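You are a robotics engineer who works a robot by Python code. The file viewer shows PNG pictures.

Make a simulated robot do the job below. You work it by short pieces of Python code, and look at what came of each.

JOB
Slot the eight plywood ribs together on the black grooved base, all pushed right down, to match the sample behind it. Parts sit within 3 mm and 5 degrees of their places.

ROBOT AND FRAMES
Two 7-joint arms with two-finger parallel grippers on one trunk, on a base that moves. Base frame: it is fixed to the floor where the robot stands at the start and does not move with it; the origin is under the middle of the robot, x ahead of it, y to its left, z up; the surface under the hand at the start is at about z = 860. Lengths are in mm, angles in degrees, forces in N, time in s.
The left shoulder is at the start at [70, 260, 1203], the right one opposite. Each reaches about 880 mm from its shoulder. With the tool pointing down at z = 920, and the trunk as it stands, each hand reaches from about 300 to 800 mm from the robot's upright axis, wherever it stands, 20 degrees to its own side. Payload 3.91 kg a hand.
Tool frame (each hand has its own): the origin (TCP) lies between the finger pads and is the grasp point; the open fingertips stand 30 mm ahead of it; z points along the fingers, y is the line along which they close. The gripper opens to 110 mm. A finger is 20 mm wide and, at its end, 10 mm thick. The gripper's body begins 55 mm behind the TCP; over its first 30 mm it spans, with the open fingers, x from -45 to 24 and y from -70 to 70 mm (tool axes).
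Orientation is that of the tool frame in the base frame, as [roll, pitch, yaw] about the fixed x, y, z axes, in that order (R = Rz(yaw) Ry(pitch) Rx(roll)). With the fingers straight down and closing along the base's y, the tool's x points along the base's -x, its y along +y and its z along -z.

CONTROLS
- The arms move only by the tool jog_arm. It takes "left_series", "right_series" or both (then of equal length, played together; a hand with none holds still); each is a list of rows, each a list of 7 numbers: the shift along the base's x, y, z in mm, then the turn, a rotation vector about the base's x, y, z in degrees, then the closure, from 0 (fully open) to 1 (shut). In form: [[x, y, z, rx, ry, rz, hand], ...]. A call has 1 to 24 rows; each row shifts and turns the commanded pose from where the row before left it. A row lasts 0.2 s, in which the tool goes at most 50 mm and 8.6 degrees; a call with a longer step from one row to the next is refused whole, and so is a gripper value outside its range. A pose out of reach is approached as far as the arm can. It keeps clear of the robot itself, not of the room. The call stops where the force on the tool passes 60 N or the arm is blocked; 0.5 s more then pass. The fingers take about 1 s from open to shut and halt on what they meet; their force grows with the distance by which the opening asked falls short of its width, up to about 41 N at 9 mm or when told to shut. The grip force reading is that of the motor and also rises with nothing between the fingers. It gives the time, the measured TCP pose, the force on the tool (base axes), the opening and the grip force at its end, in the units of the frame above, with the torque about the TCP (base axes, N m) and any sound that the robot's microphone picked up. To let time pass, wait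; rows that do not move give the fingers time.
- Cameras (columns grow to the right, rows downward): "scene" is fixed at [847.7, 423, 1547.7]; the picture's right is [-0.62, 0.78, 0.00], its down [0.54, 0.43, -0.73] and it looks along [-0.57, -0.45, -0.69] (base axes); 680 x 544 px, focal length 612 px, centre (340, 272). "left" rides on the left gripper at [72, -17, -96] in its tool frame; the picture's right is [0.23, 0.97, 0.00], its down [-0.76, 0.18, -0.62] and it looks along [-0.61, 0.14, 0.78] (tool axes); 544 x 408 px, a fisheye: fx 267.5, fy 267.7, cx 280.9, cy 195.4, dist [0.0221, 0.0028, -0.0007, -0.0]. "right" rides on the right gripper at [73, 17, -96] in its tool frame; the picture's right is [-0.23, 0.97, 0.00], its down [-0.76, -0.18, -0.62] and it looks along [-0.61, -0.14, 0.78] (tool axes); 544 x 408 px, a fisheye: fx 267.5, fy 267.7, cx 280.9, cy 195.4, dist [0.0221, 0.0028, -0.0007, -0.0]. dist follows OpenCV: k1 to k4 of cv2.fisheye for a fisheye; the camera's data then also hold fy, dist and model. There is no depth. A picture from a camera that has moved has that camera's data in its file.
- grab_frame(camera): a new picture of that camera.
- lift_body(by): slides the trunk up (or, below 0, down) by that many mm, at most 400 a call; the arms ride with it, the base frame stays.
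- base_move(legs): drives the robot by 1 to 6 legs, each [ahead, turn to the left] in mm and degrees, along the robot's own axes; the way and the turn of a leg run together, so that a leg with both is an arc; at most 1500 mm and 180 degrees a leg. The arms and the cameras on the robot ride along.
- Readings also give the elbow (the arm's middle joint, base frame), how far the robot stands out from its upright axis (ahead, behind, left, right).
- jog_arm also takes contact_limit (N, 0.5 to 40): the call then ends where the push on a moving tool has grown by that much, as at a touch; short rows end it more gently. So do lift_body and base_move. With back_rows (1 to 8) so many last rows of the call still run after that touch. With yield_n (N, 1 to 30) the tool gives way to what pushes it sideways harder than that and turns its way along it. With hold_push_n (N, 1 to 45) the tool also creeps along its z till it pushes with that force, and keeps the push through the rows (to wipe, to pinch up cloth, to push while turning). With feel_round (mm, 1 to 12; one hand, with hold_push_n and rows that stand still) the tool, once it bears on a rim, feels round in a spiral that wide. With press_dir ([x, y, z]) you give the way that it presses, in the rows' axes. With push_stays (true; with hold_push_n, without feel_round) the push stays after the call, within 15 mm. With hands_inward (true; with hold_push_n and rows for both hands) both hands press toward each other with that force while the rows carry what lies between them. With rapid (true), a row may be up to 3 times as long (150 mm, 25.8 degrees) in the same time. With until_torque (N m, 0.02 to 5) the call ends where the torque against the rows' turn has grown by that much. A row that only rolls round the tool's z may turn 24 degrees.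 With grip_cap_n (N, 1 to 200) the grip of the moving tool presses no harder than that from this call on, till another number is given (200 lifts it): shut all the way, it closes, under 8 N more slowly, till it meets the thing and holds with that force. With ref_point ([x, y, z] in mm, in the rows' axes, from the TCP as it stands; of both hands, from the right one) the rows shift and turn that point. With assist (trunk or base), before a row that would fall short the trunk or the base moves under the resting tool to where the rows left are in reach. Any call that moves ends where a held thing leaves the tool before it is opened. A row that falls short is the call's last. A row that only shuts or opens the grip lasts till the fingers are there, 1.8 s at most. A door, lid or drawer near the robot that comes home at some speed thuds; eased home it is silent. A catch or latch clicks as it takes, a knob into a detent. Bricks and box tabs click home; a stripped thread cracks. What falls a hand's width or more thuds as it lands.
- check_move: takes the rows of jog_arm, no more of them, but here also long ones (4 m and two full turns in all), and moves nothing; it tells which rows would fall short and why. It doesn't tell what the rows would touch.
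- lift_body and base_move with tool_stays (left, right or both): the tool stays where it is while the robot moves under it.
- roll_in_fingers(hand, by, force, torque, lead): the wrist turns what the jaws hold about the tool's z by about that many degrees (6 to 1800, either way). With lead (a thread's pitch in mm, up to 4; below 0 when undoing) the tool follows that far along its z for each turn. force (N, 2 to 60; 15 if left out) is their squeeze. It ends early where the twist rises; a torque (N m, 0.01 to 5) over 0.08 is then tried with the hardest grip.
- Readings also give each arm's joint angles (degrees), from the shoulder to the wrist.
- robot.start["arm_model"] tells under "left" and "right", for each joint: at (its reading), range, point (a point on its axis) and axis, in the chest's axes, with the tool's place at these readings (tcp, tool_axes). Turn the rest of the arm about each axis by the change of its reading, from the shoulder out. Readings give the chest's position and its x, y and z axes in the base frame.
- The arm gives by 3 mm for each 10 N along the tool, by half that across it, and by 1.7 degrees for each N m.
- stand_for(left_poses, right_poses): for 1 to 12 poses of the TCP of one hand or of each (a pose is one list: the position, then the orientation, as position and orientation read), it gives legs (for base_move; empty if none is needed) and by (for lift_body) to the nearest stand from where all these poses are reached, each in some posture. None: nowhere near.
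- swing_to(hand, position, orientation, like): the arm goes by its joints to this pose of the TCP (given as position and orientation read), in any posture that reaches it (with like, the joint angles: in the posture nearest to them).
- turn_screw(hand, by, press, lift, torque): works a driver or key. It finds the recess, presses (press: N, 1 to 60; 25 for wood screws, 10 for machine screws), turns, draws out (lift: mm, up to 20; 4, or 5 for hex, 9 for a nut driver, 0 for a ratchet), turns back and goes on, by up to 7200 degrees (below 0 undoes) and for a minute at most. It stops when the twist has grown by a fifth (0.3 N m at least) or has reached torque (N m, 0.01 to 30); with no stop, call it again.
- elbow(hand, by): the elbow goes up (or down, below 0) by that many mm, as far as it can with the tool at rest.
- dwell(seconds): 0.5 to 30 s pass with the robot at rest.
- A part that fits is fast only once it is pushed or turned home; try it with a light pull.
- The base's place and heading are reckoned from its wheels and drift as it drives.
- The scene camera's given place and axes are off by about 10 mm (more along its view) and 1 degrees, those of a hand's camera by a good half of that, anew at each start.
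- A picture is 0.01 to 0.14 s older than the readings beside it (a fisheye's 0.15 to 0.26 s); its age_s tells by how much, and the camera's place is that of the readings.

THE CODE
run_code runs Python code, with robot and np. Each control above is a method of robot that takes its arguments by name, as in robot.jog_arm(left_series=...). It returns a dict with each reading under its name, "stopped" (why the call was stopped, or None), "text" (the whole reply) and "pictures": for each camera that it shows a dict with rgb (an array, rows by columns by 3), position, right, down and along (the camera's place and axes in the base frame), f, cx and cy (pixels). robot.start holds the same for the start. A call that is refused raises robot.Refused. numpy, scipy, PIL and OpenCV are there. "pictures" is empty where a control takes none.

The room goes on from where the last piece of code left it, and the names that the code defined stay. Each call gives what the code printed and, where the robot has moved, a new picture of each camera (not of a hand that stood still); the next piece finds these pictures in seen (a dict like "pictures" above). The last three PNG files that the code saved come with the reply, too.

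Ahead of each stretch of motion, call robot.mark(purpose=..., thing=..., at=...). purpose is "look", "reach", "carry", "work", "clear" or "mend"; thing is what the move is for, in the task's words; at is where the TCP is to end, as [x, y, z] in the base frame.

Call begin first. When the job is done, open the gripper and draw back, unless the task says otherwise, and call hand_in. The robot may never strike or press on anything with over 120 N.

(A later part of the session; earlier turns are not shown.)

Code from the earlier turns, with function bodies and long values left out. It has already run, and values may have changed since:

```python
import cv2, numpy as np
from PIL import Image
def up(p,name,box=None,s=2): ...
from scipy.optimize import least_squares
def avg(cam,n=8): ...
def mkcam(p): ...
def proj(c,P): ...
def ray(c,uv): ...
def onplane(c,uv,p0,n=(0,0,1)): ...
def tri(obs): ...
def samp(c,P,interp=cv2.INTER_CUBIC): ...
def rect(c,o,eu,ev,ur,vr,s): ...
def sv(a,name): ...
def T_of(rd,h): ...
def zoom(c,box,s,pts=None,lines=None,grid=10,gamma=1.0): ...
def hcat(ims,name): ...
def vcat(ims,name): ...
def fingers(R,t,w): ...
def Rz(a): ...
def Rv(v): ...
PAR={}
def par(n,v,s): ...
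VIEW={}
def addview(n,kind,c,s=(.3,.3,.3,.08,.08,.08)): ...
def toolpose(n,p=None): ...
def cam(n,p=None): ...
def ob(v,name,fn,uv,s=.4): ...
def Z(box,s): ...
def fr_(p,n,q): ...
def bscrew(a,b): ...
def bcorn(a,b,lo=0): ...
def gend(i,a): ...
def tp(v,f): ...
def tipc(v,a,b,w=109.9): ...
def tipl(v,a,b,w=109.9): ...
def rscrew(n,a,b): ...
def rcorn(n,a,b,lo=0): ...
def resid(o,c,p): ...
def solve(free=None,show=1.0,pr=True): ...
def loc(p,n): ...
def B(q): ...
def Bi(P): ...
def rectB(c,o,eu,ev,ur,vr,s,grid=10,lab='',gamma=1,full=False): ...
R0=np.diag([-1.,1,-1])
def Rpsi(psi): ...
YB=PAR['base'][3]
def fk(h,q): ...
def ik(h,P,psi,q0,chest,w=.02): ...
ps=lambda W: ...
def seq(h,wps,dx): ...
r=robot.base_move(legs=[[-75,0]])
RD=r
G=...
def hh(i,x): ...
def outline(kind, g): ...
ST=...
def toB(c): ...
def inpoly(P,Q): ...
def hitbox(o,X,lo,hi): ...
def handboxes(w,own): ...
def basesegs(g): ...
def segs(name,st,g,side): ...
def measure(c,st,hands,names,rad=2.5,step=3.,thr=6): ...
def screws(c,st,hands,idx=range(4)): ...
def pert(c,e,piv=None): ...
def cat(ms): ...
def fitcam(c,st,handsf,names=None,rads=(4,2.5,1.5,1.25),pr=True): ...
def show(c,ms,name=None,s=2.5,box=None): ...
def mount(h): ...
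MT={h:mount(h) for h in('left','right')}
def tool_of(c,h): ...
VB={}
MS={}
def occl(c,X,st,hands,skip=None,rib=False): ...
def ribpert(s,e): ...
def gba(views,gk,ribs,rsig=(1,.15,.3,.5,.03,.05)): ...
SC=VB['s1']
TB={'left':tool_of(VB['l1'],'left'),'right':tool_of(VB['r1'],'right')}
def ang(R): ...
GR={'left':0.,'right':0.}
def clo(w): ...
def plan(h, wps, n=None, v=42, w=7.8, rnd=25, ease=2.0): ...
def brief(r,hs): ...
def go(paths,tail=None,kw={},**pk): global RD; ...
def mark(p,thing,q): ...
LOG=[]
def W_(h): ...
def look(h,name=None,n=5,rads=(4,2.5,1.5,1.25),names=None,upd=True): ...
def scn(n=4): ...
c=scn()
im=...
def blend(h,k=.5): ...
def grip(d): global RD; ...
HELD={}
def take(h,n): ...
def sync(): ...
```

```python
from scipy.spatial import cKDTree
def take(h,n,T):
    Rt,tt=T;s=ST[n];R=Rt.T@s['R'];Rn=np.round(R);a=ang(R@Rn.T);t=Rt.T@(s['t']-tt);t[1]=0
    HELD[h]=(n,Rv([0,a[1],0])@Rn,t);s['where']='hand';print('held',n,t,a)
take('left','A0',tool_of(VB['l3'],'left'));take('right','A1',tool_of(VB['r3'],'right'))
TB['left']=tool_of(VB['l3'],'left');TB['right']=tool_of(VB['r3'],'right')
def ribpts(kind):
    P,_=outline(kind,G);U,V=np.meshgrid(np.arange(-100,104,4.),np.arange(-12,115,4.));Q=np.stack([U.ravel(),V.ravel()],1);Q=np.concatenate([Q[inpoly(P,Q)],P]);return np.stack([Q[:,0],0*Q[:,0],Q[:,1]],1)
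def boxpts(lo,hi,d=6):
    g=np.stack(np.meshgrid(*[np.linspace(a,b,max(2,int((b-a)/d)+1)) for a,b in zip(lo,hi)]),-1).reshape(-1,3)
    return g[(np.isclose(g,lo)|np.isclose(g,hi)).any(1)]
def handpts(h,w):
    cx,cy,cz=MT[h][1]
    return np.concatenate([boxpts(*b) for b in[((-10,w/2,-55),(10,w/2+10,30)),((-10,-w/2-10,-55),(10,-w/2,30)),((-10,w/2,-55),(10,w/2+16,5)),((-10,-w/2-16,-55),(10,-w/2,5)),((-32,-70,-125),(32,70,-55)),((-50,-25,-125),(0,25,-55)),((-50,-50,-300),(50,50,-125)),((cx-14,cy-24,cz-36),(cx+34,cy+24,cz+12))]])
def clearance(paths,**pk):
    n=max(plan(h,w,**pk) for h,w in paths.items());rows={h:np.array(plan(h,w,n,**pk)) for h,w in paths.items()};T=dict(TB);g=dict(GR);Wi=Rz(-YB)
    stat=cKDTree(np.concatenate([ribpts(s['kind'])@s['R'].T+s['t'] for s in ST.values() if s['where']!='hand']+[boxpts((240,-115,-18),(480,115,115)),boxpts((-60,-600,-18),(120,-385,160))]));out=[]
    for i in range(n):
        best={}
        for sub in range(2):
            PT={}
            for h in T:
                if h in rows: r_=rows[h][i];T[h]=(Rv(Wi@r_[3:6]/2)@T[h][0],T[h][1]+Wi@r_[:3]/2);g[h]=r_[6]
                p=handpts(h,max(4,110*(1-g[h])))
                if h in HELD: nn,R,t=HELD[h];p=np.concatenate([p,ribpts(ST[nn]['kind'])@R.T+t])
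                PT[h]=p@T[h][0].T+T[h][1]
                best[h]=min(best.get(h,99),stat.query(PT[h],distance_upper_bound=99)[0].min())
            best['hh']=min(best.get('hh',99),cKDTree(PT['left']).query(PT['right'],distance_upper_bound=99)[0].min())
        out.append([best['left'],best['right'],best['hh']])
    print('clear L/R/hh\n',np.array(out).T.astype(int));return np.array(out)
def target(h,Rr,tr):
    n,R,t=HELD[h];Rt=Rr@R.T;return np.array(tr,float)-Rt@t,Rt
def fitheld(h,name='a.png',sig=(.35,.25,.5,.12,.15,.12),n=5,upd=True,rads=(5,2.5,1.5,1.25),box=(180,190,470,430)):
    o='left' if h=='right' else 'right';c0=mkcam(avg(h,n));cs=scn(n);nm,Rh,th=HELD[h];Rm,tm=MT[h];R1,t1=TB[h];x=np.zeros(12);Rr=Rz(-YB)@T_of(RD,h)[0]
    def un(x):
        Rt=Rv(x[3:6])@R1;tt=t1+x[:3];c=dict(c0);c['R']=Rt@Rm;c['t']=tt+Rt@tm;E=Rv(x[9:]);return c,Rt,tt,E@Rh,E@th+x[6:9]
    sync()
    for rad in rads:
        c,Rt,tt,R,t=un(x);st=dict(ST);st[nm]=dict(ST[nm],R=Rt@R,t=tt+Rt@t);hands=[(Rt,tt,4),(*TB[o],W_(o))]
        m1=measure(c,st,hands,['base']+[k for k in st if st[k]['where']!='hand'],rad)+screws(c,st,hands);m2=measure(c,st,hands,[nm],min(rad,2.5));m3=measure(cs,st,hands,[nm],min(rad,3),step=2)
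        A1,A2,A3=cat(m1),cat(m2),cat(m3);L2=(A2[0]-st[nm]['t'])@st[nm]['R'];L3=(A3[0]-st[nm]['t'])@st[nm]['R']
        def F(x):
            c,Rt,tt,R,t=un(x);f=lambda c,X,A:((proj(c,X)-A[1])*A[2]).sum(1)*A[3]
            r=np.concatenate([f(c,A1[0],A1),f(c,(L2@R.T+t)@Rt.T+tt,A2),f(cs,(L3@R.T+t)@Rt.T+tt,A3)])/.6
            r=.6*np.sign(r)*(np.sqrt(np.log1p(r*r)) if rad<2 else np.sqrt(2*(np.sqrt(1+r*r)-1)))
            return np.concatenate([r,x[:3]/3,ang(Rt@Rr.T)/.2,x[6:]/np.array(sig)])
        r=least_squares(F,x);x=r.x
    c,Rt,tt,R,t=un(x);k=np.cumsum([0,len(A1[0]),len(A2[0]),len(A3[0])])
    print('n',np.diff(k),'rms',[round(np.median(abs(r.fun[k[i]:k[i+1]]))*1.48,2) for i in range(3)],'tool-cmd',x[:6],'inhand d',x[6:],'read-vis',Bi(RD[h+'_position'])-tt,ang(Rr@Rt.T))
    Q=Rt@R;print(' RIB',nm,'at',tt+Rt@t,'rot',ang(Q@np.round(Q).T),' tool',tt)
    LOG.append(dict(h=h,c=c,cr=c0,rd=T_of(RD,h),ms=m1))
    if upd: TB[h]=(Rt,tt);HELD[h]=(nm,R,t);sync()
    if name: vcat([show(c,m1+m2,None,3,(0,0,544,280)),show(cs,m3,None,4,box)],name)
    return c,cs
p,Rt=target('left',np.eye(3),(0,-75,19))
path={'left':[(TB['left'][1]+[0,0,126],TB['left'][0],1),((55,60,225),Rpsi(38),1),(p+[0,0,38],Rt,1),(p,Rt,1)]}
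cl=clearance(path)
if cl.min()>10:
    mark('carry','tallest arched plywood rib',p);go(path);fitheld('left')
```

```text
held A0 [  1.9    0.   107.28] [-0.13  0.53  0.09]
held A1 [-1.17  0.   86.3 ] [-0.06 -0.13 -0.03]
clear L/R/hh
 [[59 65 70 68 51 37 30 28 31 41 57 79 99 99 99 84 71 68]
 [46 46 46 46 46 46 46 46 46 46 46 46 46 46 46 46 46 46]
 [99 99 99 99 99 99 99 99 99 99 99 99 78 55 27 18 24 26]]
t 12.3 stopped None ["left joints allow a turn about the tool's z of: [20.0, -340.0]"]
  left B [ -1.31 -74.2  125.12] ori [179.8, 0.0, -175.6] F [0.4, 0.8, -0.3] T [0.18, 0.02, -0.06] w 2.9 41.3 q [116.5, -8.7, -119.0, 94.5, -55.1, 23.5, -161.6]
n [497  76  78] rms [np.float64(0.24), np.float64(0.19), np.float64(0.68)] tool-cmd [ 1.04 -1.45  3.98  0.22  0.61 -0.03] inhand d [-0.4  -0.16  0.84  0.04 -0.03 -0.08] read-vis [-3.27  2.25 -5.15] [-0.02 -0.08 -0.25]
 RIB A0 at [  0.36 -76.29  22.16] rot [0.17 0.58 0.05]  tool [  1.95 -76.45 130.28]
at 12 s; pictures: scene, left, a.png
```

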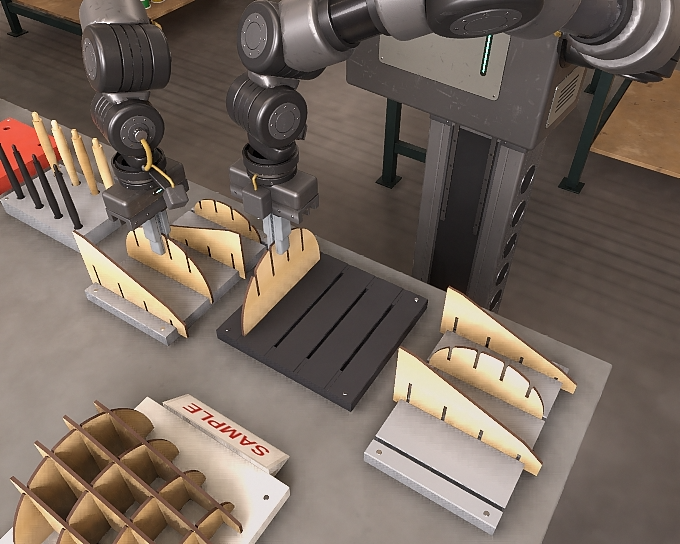

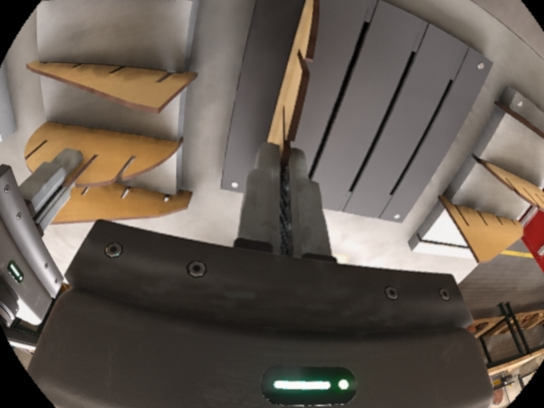

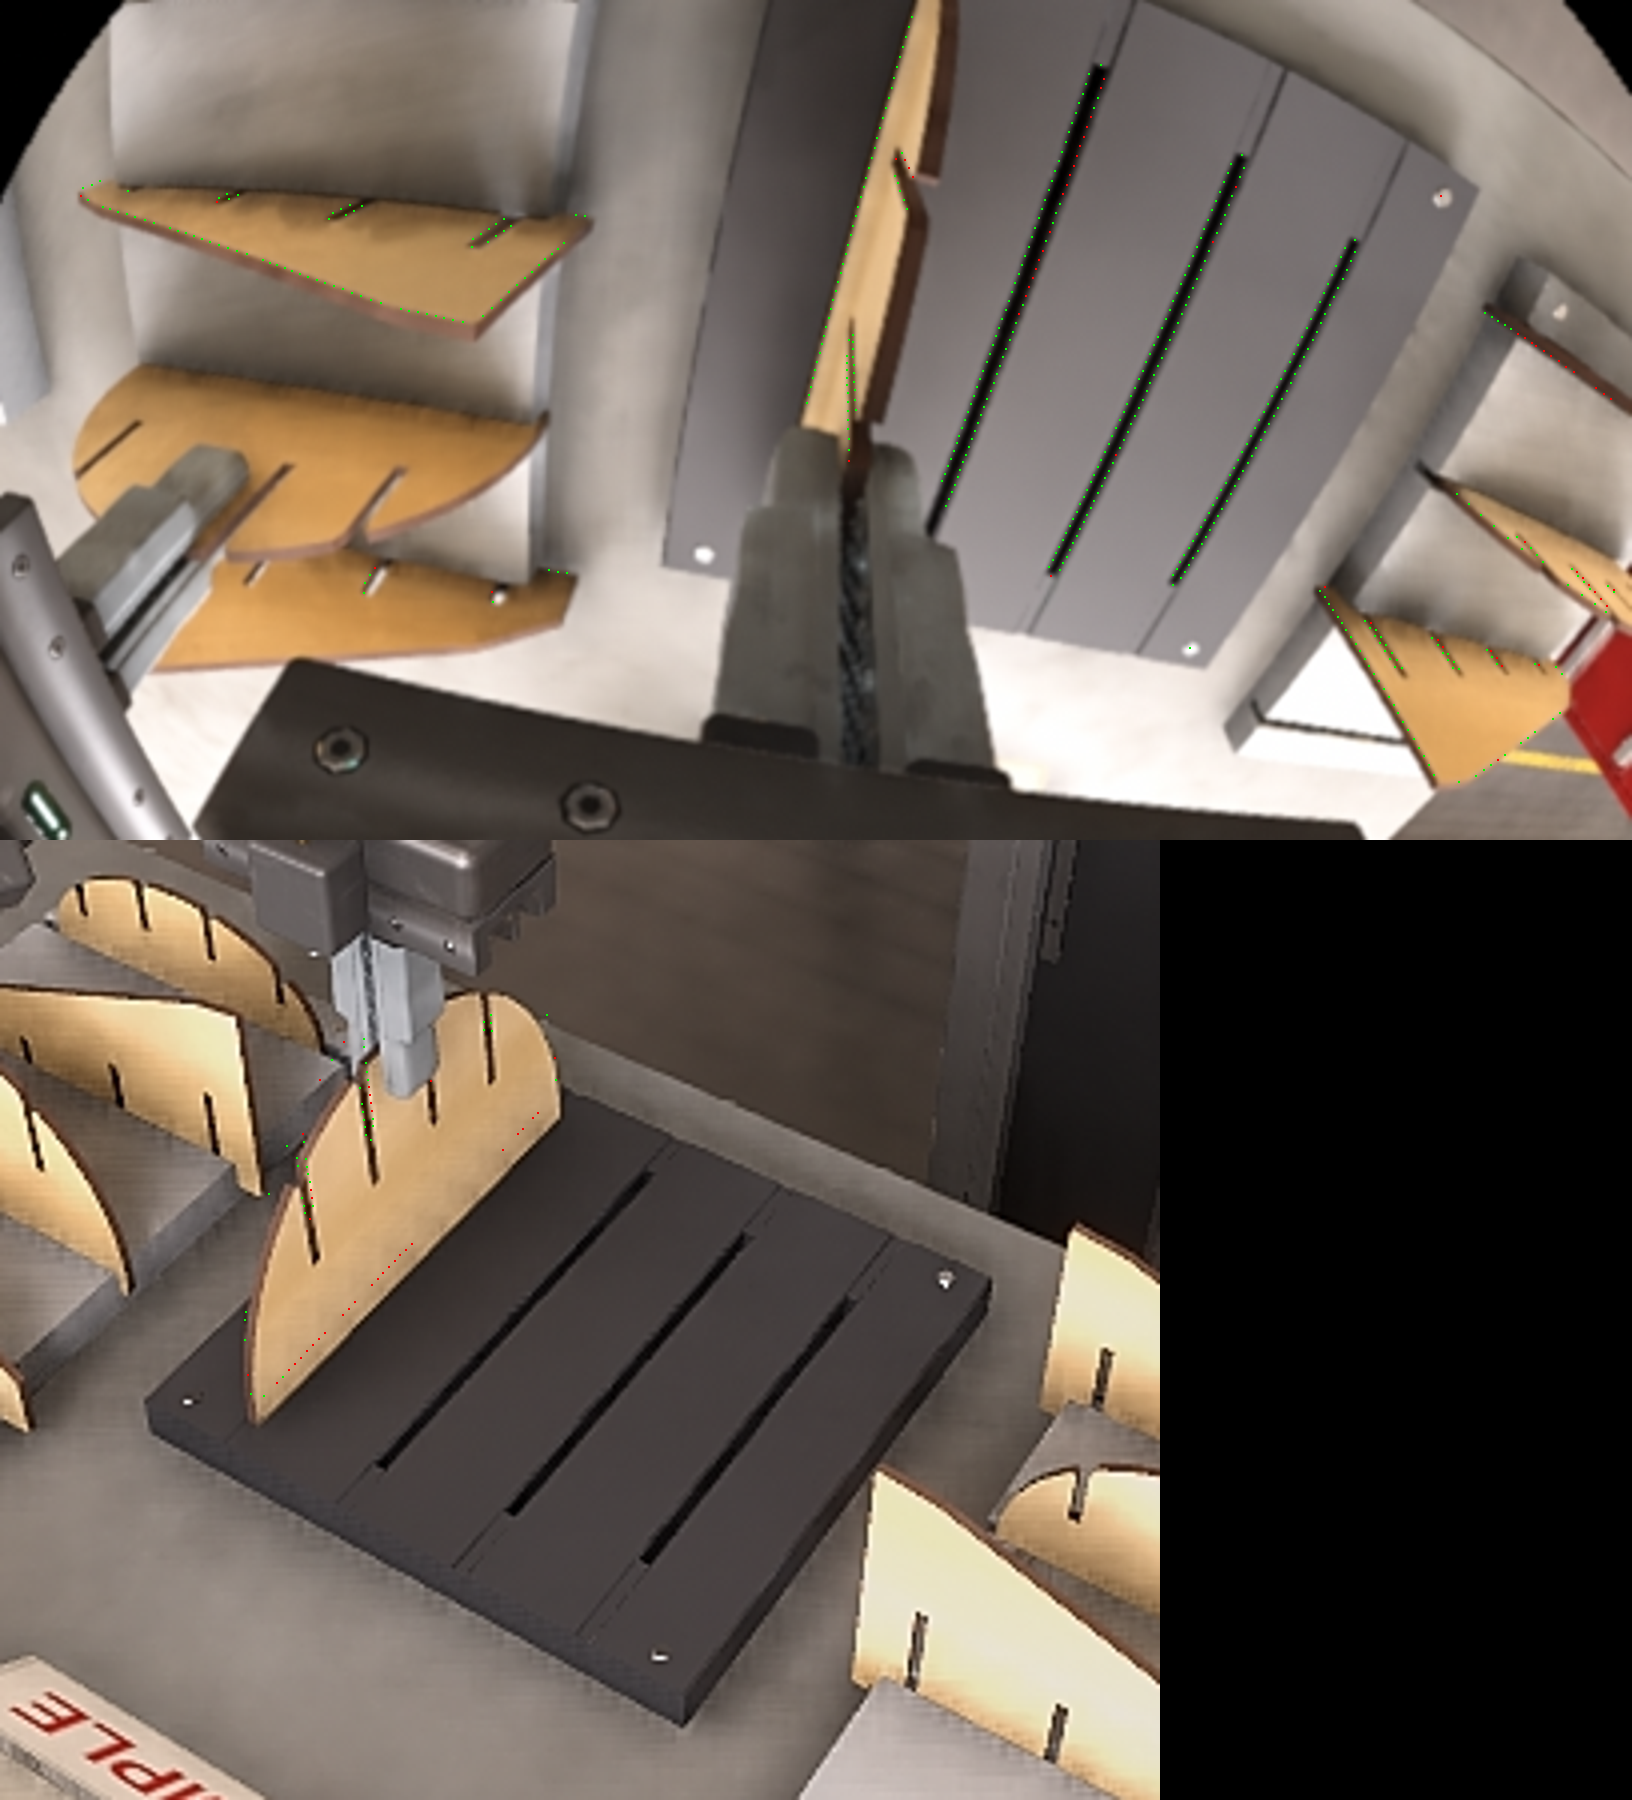

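```python
n_,R_h,t_h=HELD['left'];HELD['left']=(n_,R_h,np.array([1.9,0,114.5]))
c,cs=fitheld('left',sig=(3,.3,5,.15,2,.15))
c,cs=fitheld('left',sig=(3,.3,5,.15,2,.15),rads=(2,1.5,1.25));print(HELD['left'][2],ang(HELD['left'][1]@np.round(HELD['left'][1]).T));print(RD['text'])
```

```text
n [480  63  94] rms [np.float64(0.21), np.float64(0.33), np.float64(0.28)] tool-cmd [-0.23  0.18  0.23 -0.09 -0.09 -0.03] inhand d [-3.03  0.48 12.51 -0.03  1.62  0.13] read-vis [-3.04  2.07 -5.39] [ 0.07  0.01 -0.21]
 RIB A0 at [ -0.36 -75.43   3.6 ] rot [ 0.12  2.11 -0.11]  tool [  1.73 -76.27 130.51]
n [480  62  96] rms [np.float64(0.21), np.float64(0.28), np.float64(0.18)] tool-cmd [-0.07  0.01  0.08 -0.02 -0.02 -0.01] inhand d [-0.34  0.09  0.79  0.01  0.11  0.07] read-vis [-2.97  2.05 -5.47] [ 0.09  0.03 -0.21]
 RIB A0 at [ -0.28 -75.37   2.9 ] rot [ 0.1   2.2  -0.18]  tool [  1.66 -76.25 130.59]
[  2.     0.62 127.69] [0.02 2.22 0.12]
time_s: 12.3
left_position: [395.5, -35.2, 984.1]
left_orientation: [179.8, 0.0, -175.6]
left_wrist_force: [0.4, 0.8, -0.3]
left_wrist_torque: [0.18, 0.02, -0.06]
left_grip_width: 2.9
left_finger_force: 41.3
left_joint angles: [116.5, -8.7, -119.0, 94.5, -55.1, 23.5, -161.6]
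left_elbow: [332.5, 175.7, 1353.9]
right_position: [473.6, -203.8, 944.1]
right_orientation: [179.9, 0.0, 94.6]
right_wrist_force: [0.4, -0.3, -0.1]
right_wrist_torque: [0.01, -0.03, -0.01]
right_grip_width: 3.1
right_finger_force: 40.3
right_joint angles: [106.8, 23.2, -118.5, 95.9, -66.8, 13.1, -113.3]
right_elbow: [340.4, -386.0, 1291.8]
left joints allow a turn about the tool's z of: [20.0, -340.0]
trunk travel left (down, up): [-713.0, 227.0]
robot x, y, heading: [-78.3, -1.3, -0.2]
stands out: [608.0, 284.0, 325.0, 462.0]
chest position: [-76.2, 1.0, 1202.8]
chest axes: [[1.0, -0.0035, -0.0001], [0.0035, 1.0, 0.0001], [0.0001, -0.0001, 1.0]]
at 12 s; pictures: a.png
```

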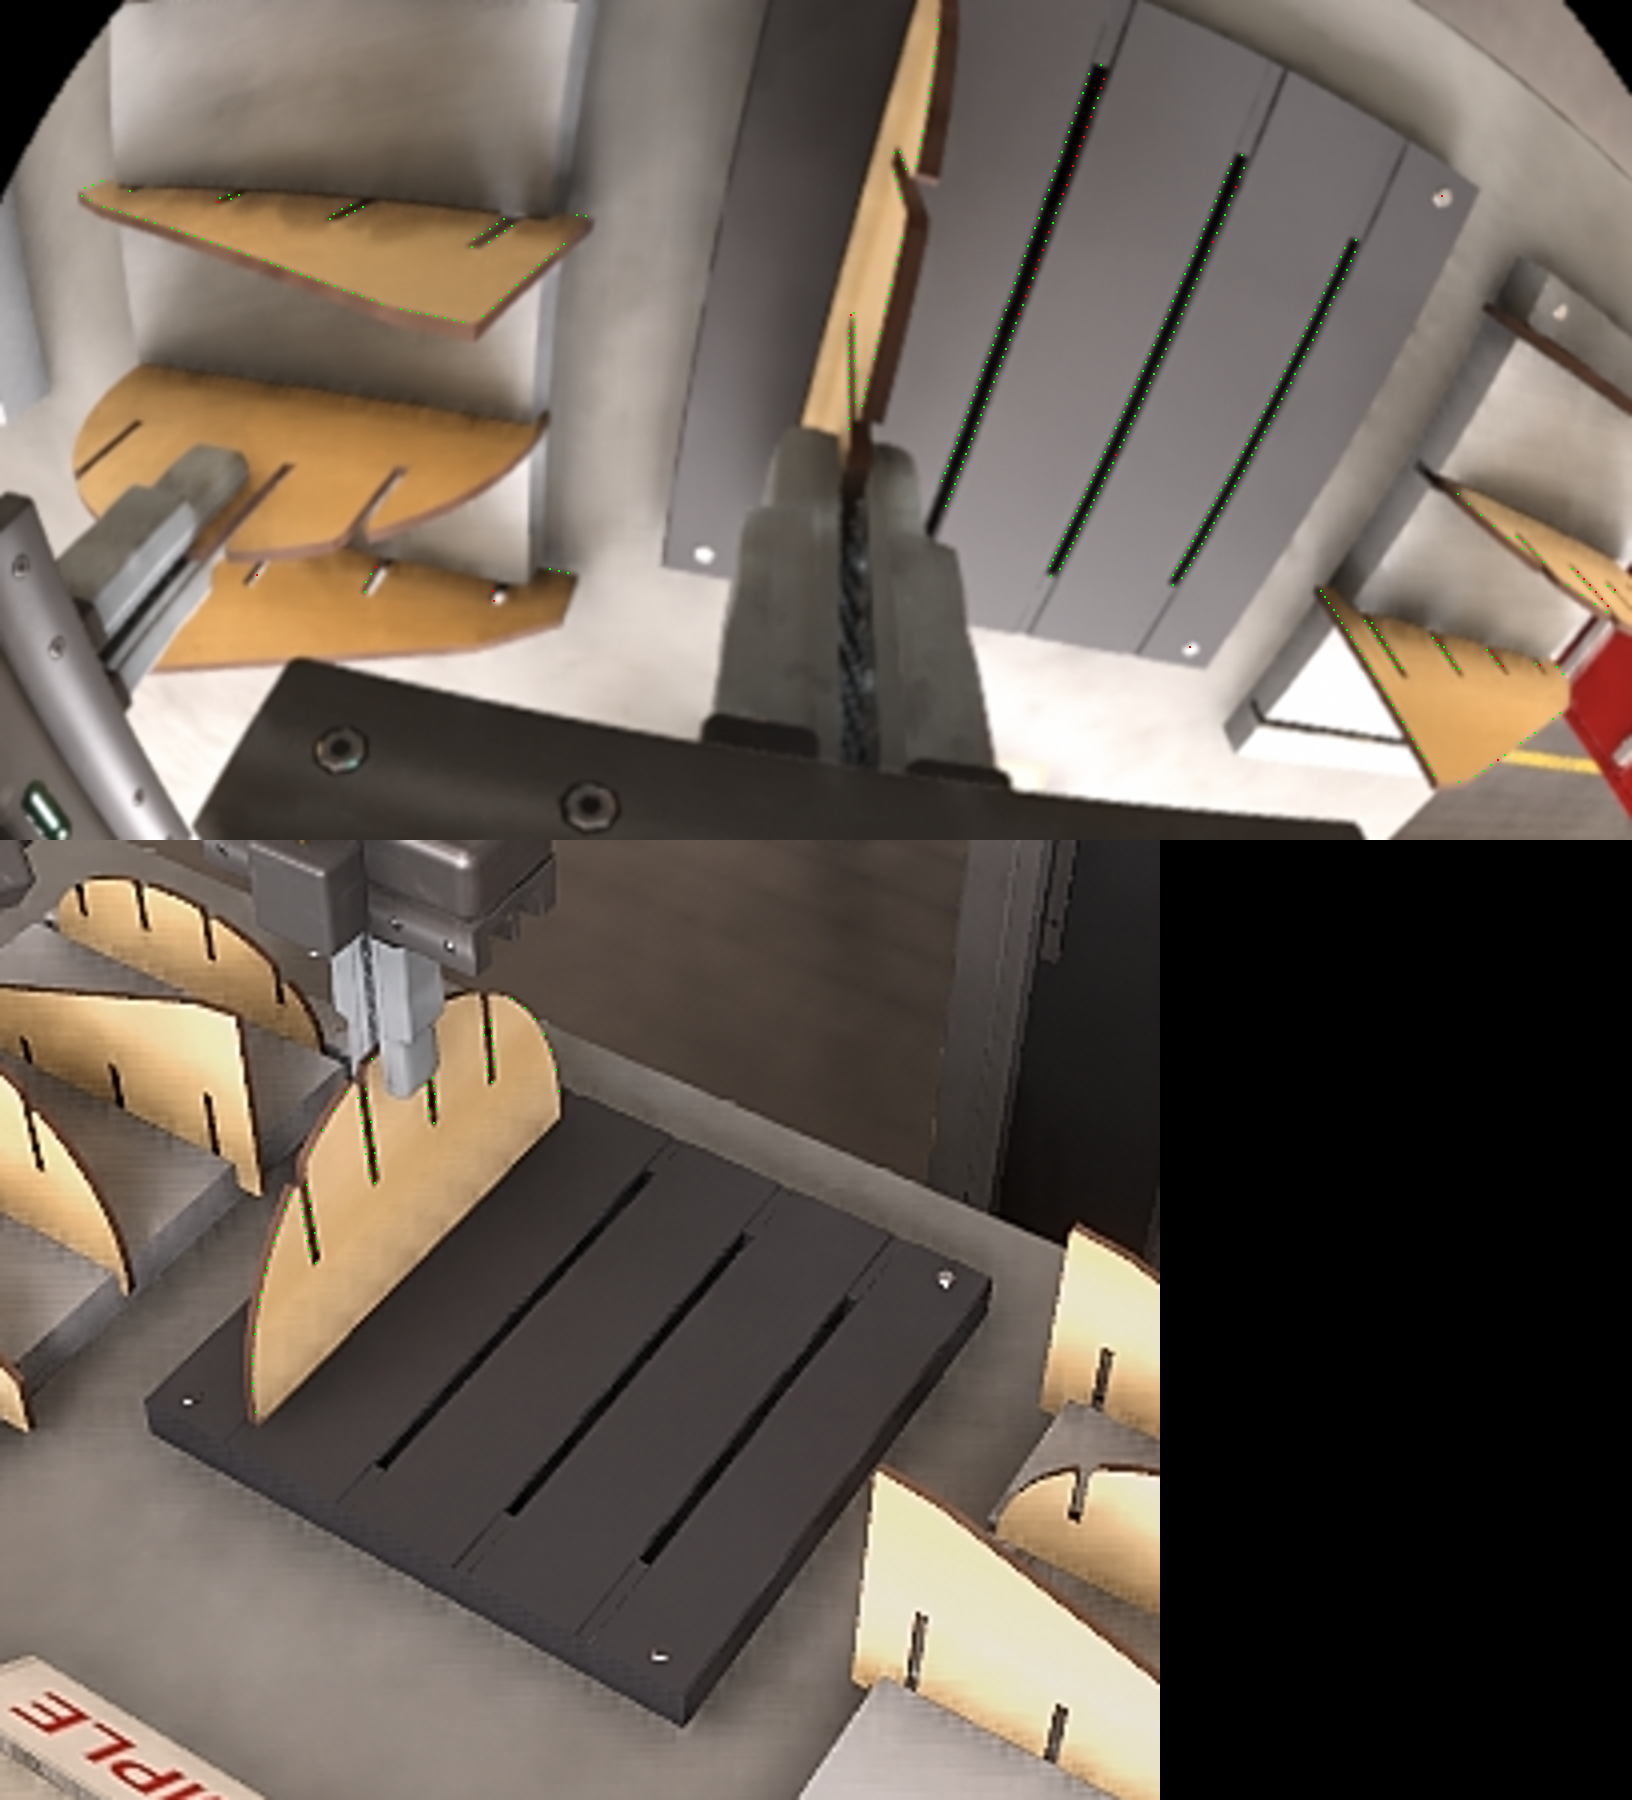

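```python
for k in('left','scene','right'):
    p=robot.grab_frame(camera=k)['pictures'][k];print(k,p['age_s'],Bi(p['position']))
print(c['t']-TB['left'][0]@PAR['left'][:3])
Rr,tr=T_of(RD,'left')
def fitribs(cams,names,sig=(3,.3,3,1,1,.3),rads=(3,1.5,1.25),upd=False):
    hands=[(*TB[h],max(4,W_(h))) for h in TB];allm=[[] for c in cams]
    for nm in names:
        x=np.zeros(6);s0=ST[nm]
        try:
            for rad in rads:
                st=dict(ST);st[nm]=ribpert(s0,x);ms=[measure(c,st,hands,[nm],rad,step=2) for c in cams];D=[(c,cat(m)) for c,m in zip(cams,ms) if m];Ls=[(A[0]-st[nm]['t'])@st[nm]['R'] for c,A in D]
                def F(x):
                    s=ribpert(s0,x);r=np.concatenate([((proj(c,l@s['R'].T+s['t'])-A[1])*A[2]).sum(1)*A[3] for (c,A),l in zip(D,Ls)])/.6
                    return np.concatenate([.6*np.sign(r)*(np.sqrt(np.log1p(r*r)) if rad<2 else np.sqrt(2*(np.sqrt(1+r*r)-1))),x/np.array(sig)])
                r=least_squares(F,x);x=r.x
        except ValueError: print(nm,'unseen');continue
        s=ribpert(s0,x);print(nm,'n',[len(l) for l in Ls],'rms',round(np.median(abs(r.fun[:-6]))*1.48,2),'at',s['t'],'rot',ang(s['R']@np.round(s['R']).T))
        if upd: ST[nm]=s
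        for a,m in zip(allm,ms): a+=m
    return allm
_=fitribs([cs],['UiL','A2','UoL','A3','UoR','UiR','A1','A0'],sig=(3,.05,3,.3,1,.05))
hcat([zoom(cs,(245,190,315,270),9,lines=fingers(*TB['left'],3.5)),zoom(cs,(245,190,315,270),9,lines=fingers(Rz(-YB)@Rr,Bi(tr),3.5))],'a.png')
cr=mkcam(avg('right',3));zoom(cr,(0,0,544,300),3).save('b.png')
```

```text
left 0.238 [-73.15 -92.61 220.02]
scene 0.04 [486.72 345.64 688.72]
right 0.175 [  79.88 -178.26  181.12]
[-69.9  -93.84 225.59]
UiL n [160] rms 0.12 at [ 65.   250.02 -13.09] rot [ 0.01 -0.06 -0.01]
A2 n [77] rms 0.12 at [ -5.01 250.13   0.21] rot [0.08 0.1  0.01]
UoL n [131] rms 0.1 at [-74.97 250.06 -12.98] rot [ 0.01 -0.06  0.  ]
A3 n [17] rms 0.15 at [ -75.01 -250.08    0.18] rot [ 0.02 -0.01 -0.  ]
UoR n [61] rms 0.15 at [  -5.   -250.09  -12.74] rot [-0.13 -0.04  0.01]
UiR n [137] rms 0.08 at [ 134.97 -250.48  -12.97] rot [ 0.01 -0.15  0.02]
A1 n [65] rms 0.26 at [  64.72 -250.      0.53] rot [-0.01 -0.05 -0.02]
A0 n [94] rms 0.18 at [ -0.03 -75.37   2.48] rot [ 0.11  1.91 -0.18]
at 12 s; pictures: a.png, b.png
```

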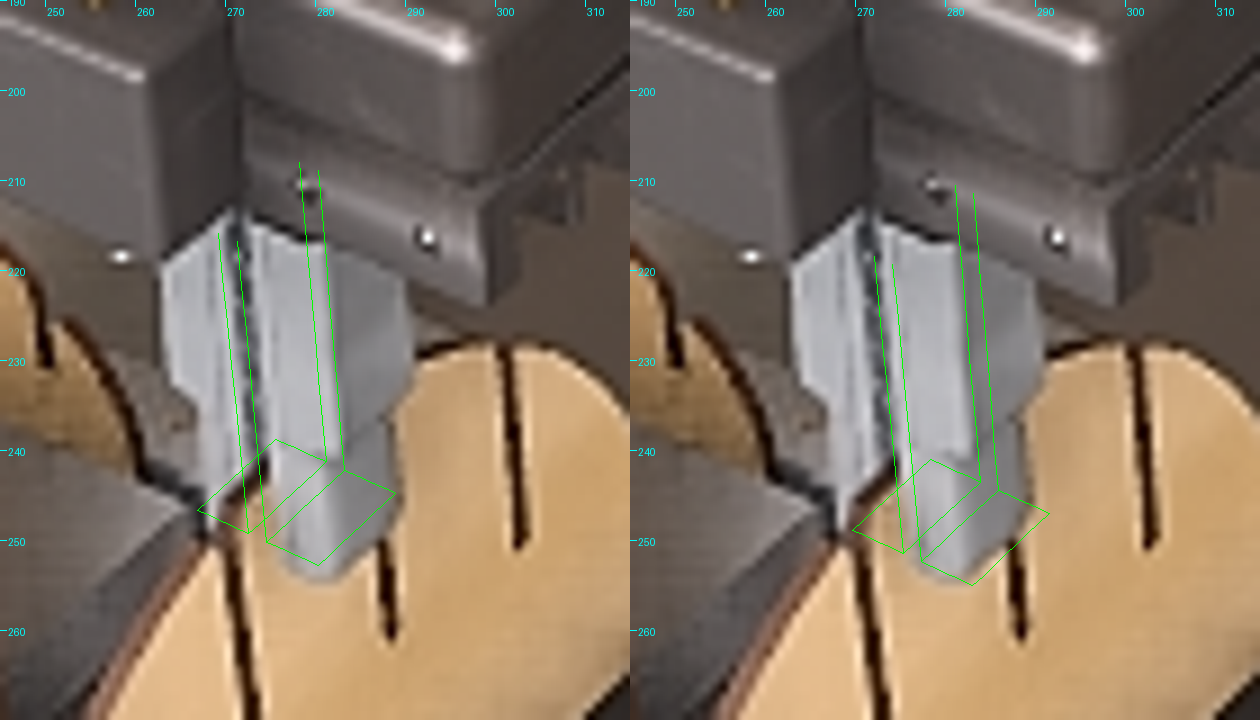

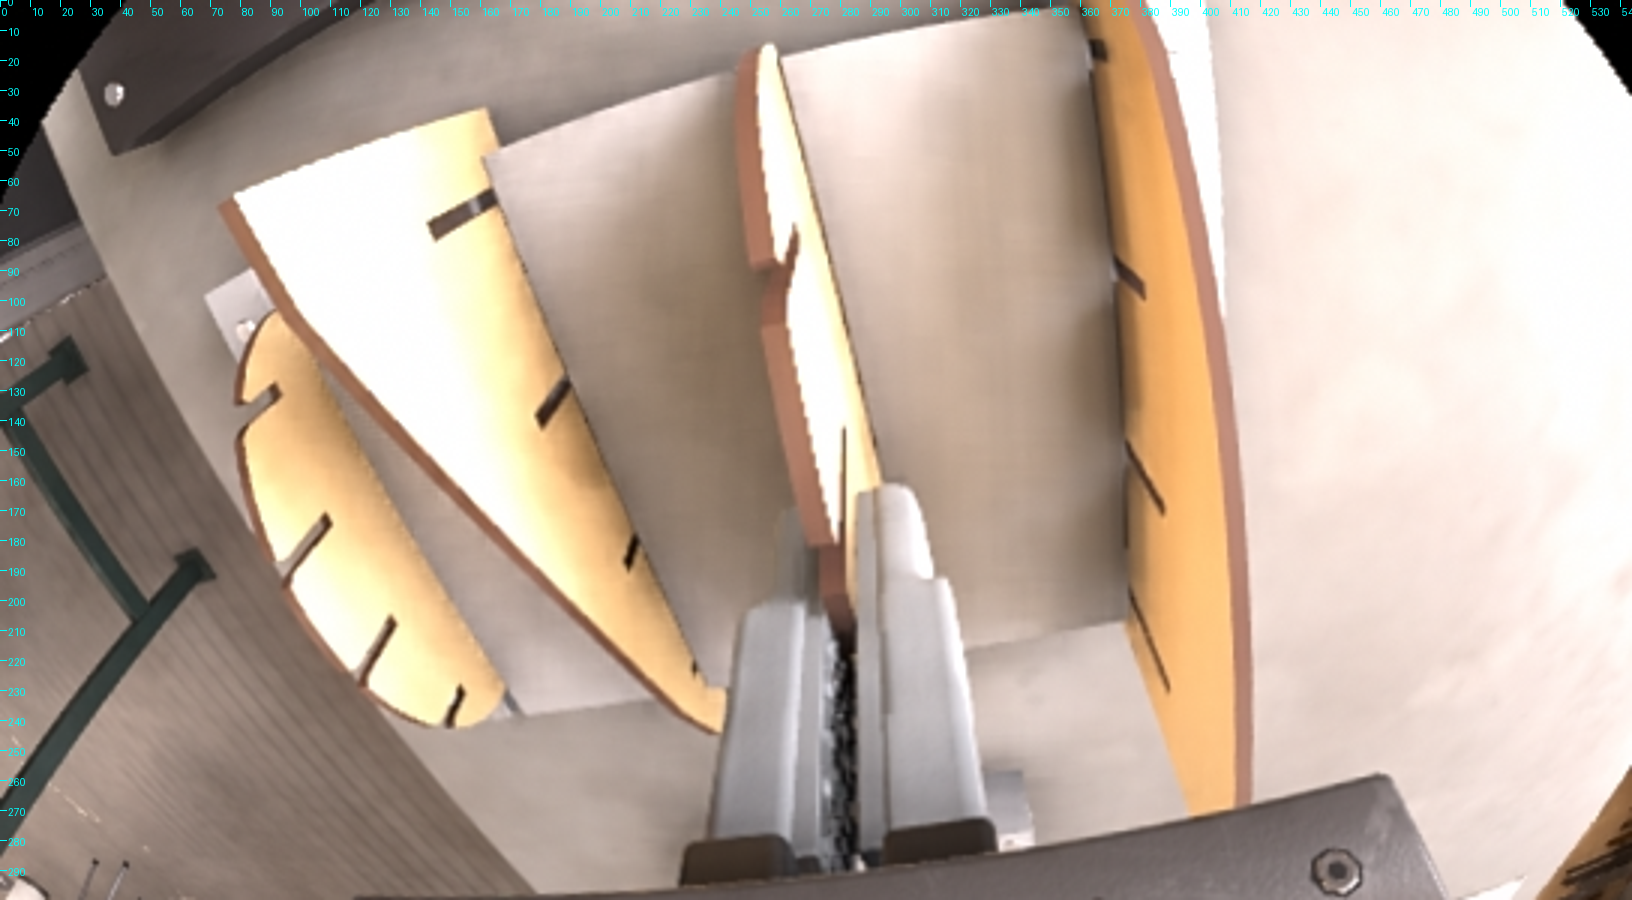

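```python
RD=robot.dwell(seconds=.5);brief(RD,['left','right'])
c,cs=fitheld('left',sig=(3,.3,5,.15,2,.15));print(HELD['left'][2],ang(HELD['left'][1]@np.round(HELD['left'][1]).T))
```

```text
t 12.8 stopped None []
  left B [ -1.1  -74.01 125.22] ori [179.8, 0.0, -175.6] F [-0.9, 0.9, -0.3] T [0.14, 0.0, -0.14] w 2.9 41.2 q [116.5, -8.7, -119.0, 94.5, -55.1, 23.5, -161.6]
  right B [  62.69 -248.59   85.12] ori [179.9, 0.0, 94.6] F [0.7, -0.1, 0.7] T [0.0, -0.01, -0.03] w 3.1 40.8 q [106.8, 23.2, -118.5, 95.9, -66.8, 13.1, -113.3]
n [488  64  91] rms [np.float64(0.22), np.float64(0.16), np.float64(0.15)] tool-cmd [-1.15  0.41 -5.44 -0.1  -0.08 -0.1 ] inhand d [-0.92 -0.45 -4.55  0.09  0.01 -0.12] read-vis [-1.61  1.82  0.07] [ 0.19  0.1  -0.1 ]
 RIB A0 at [ -0.38 -75.84   2.01] rot [-0.1   2.13 -0.17]  tool [  0.51 -75.84 125.15]
[  1.11  -0.04 123.14] [0.11 2.24 0.  ]
at 13 s; pictures: scene, a.png
```

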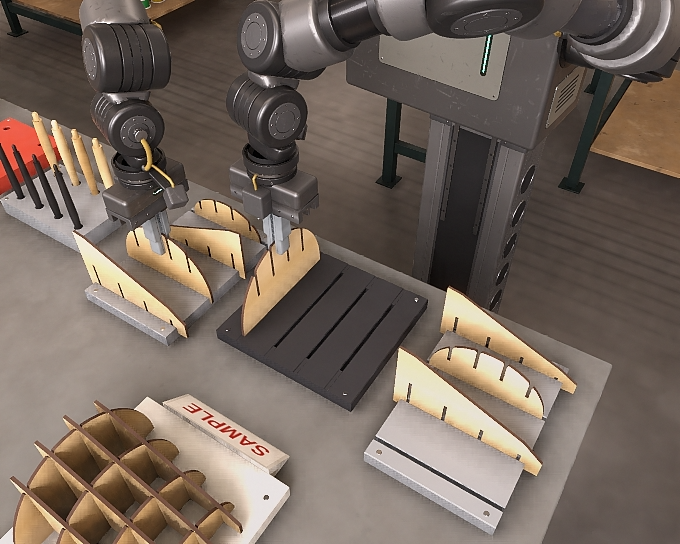

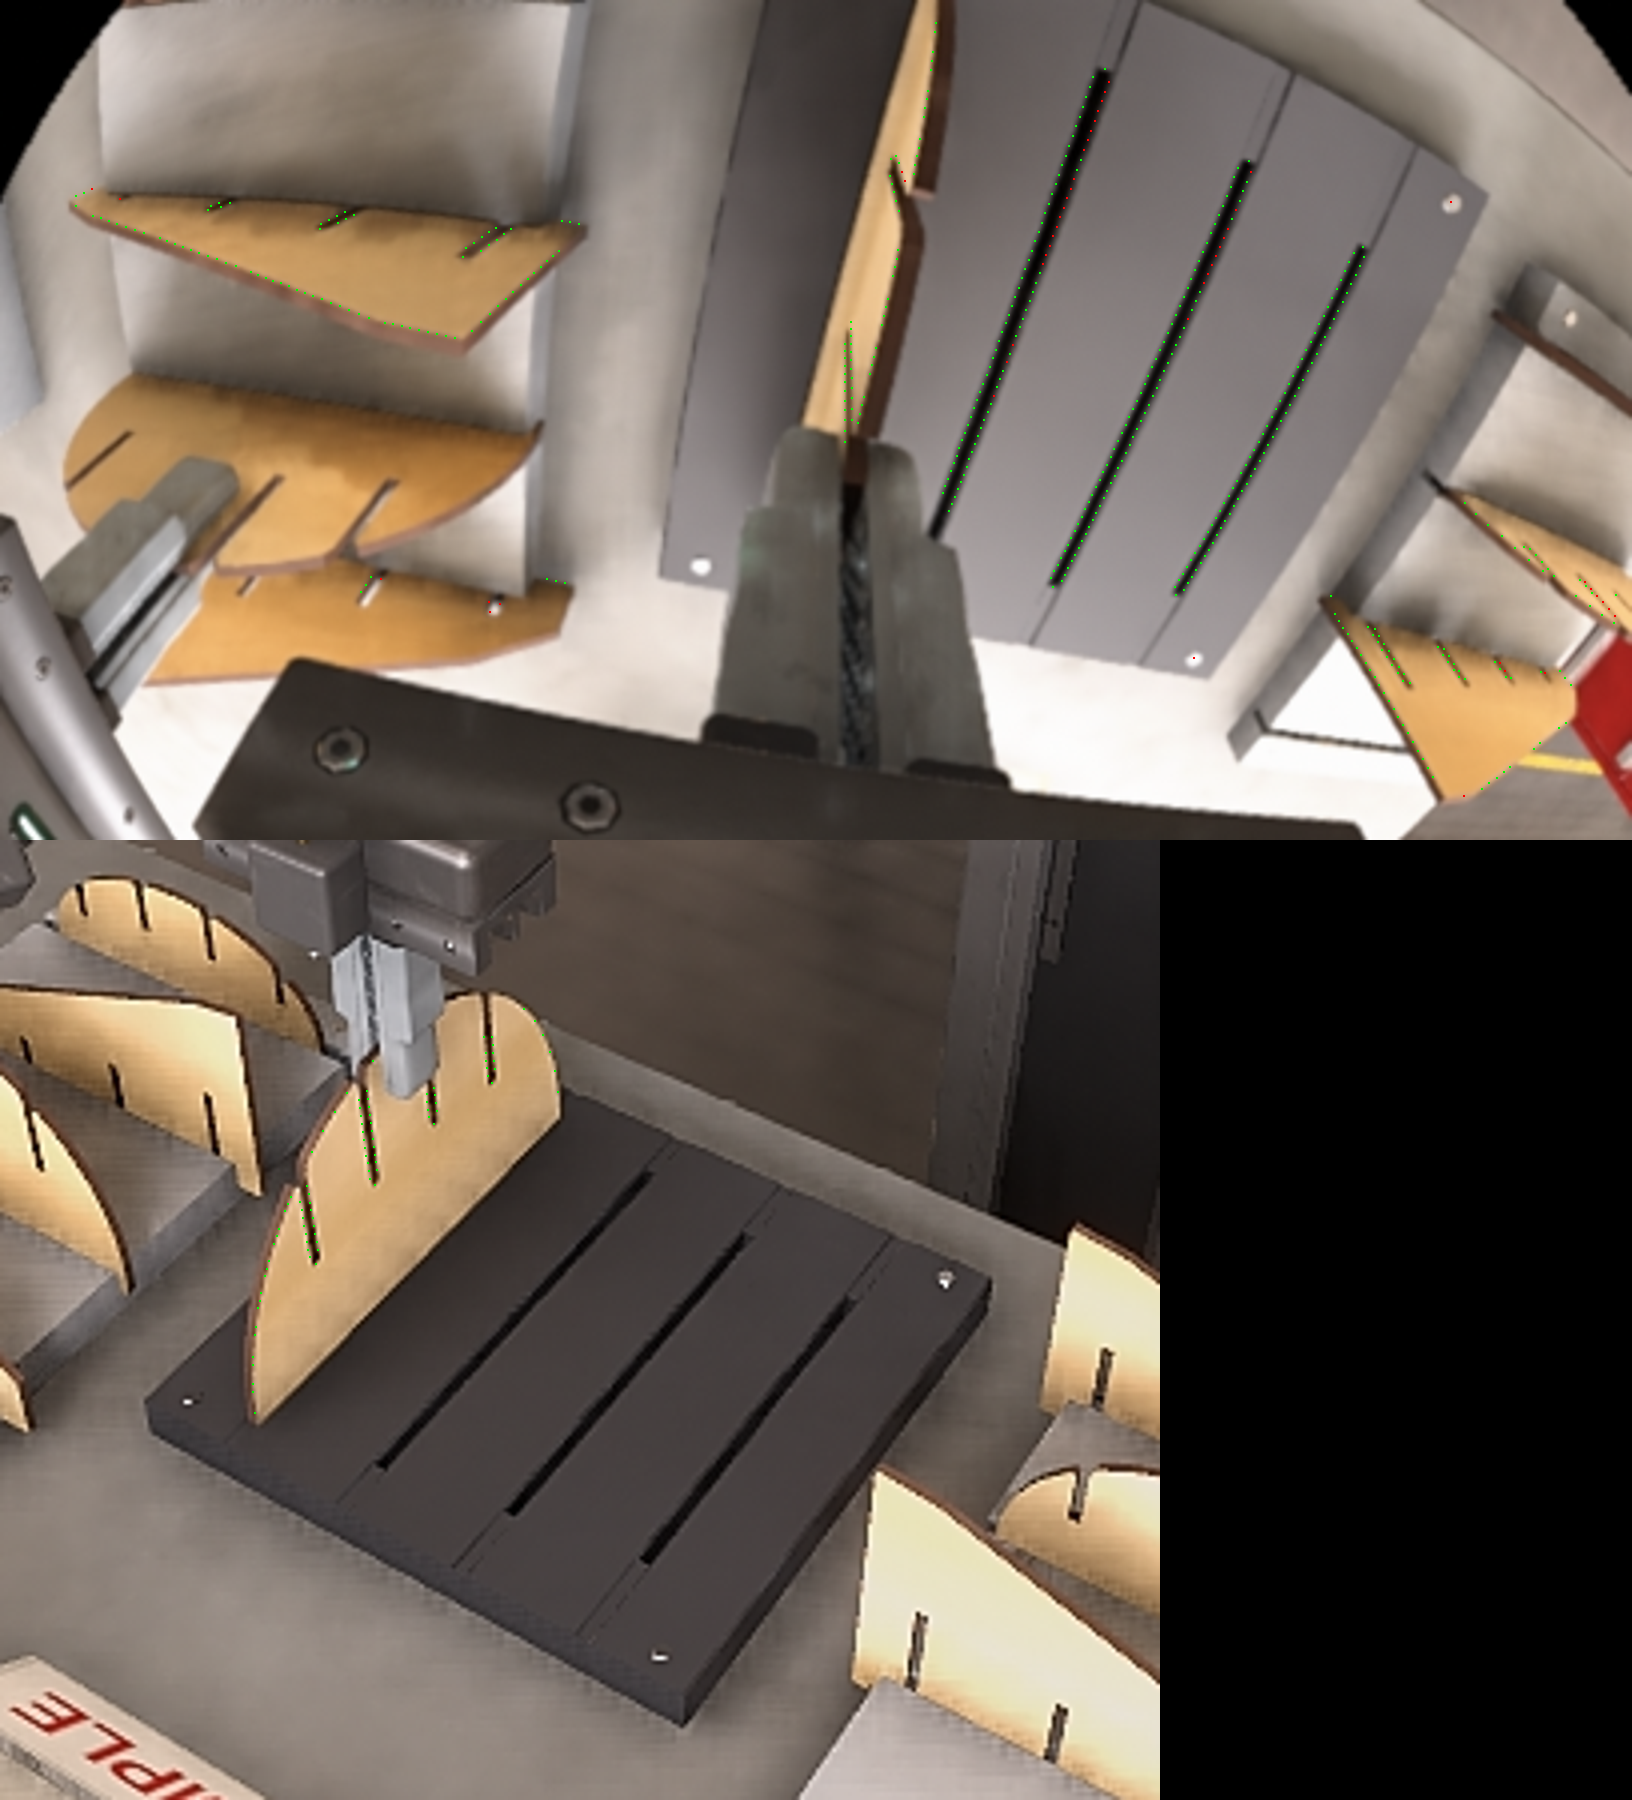

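```python
p,Rt=target('left',np.eye(3),(0,-75.3,-3.5));print(p)
mark('work','tallest arched plywood rib',p)
go({'left':[(p,Rt,1)]},tail={'left':[1,1]},kw=dict(contact_limit=20),v=4,w=2)
c,cs=fitheld('left',sig=(3,.3,5,.15,2,.15));print(HELD['left'][2],ang(HELD['left'][1]@np.round(HELD['left'][1]).T))
```

```text
[ -3.69 -75.51 119.59]
t 14.2 stopped None ["left joints allow a turn about the tool's z of: [20.0, -340.0]"]
  left B [ -2.83 -74.37 121.62] ori [179.9, 1.9, -175.5] F [-1.7, 0.0, 5.0] T [-0.03, 0.1, -0.09] w 2.9 41.0 q [116.6, -8.9, -118.8, 96.4, -55.1, 20.8, -159.9]
n [512  65  93] rms [np.float64(0.22), np.float64(0.17), np.float64(0.15)] tool-cmd [ 0.37 -0.15  2.63 -0.01  0.3  -0.11] inhand d [ 0.12 -0.02 -0.17  0.04  0.05 -0.06] read-vis [ 0.5   1.28 -0.6 ] [-0.    0.03 -0.06]
 RIB A0 at [ -0.52 -75.59  -0.72] rot [-0.05  0.35 -0.05]  tool [ -3.33 -75.65 122.22]
[  1.34  -0.15 122.97] [ 0.16  2.28 -0.06]
at 14 s; pictures: scene, left, a.png
```

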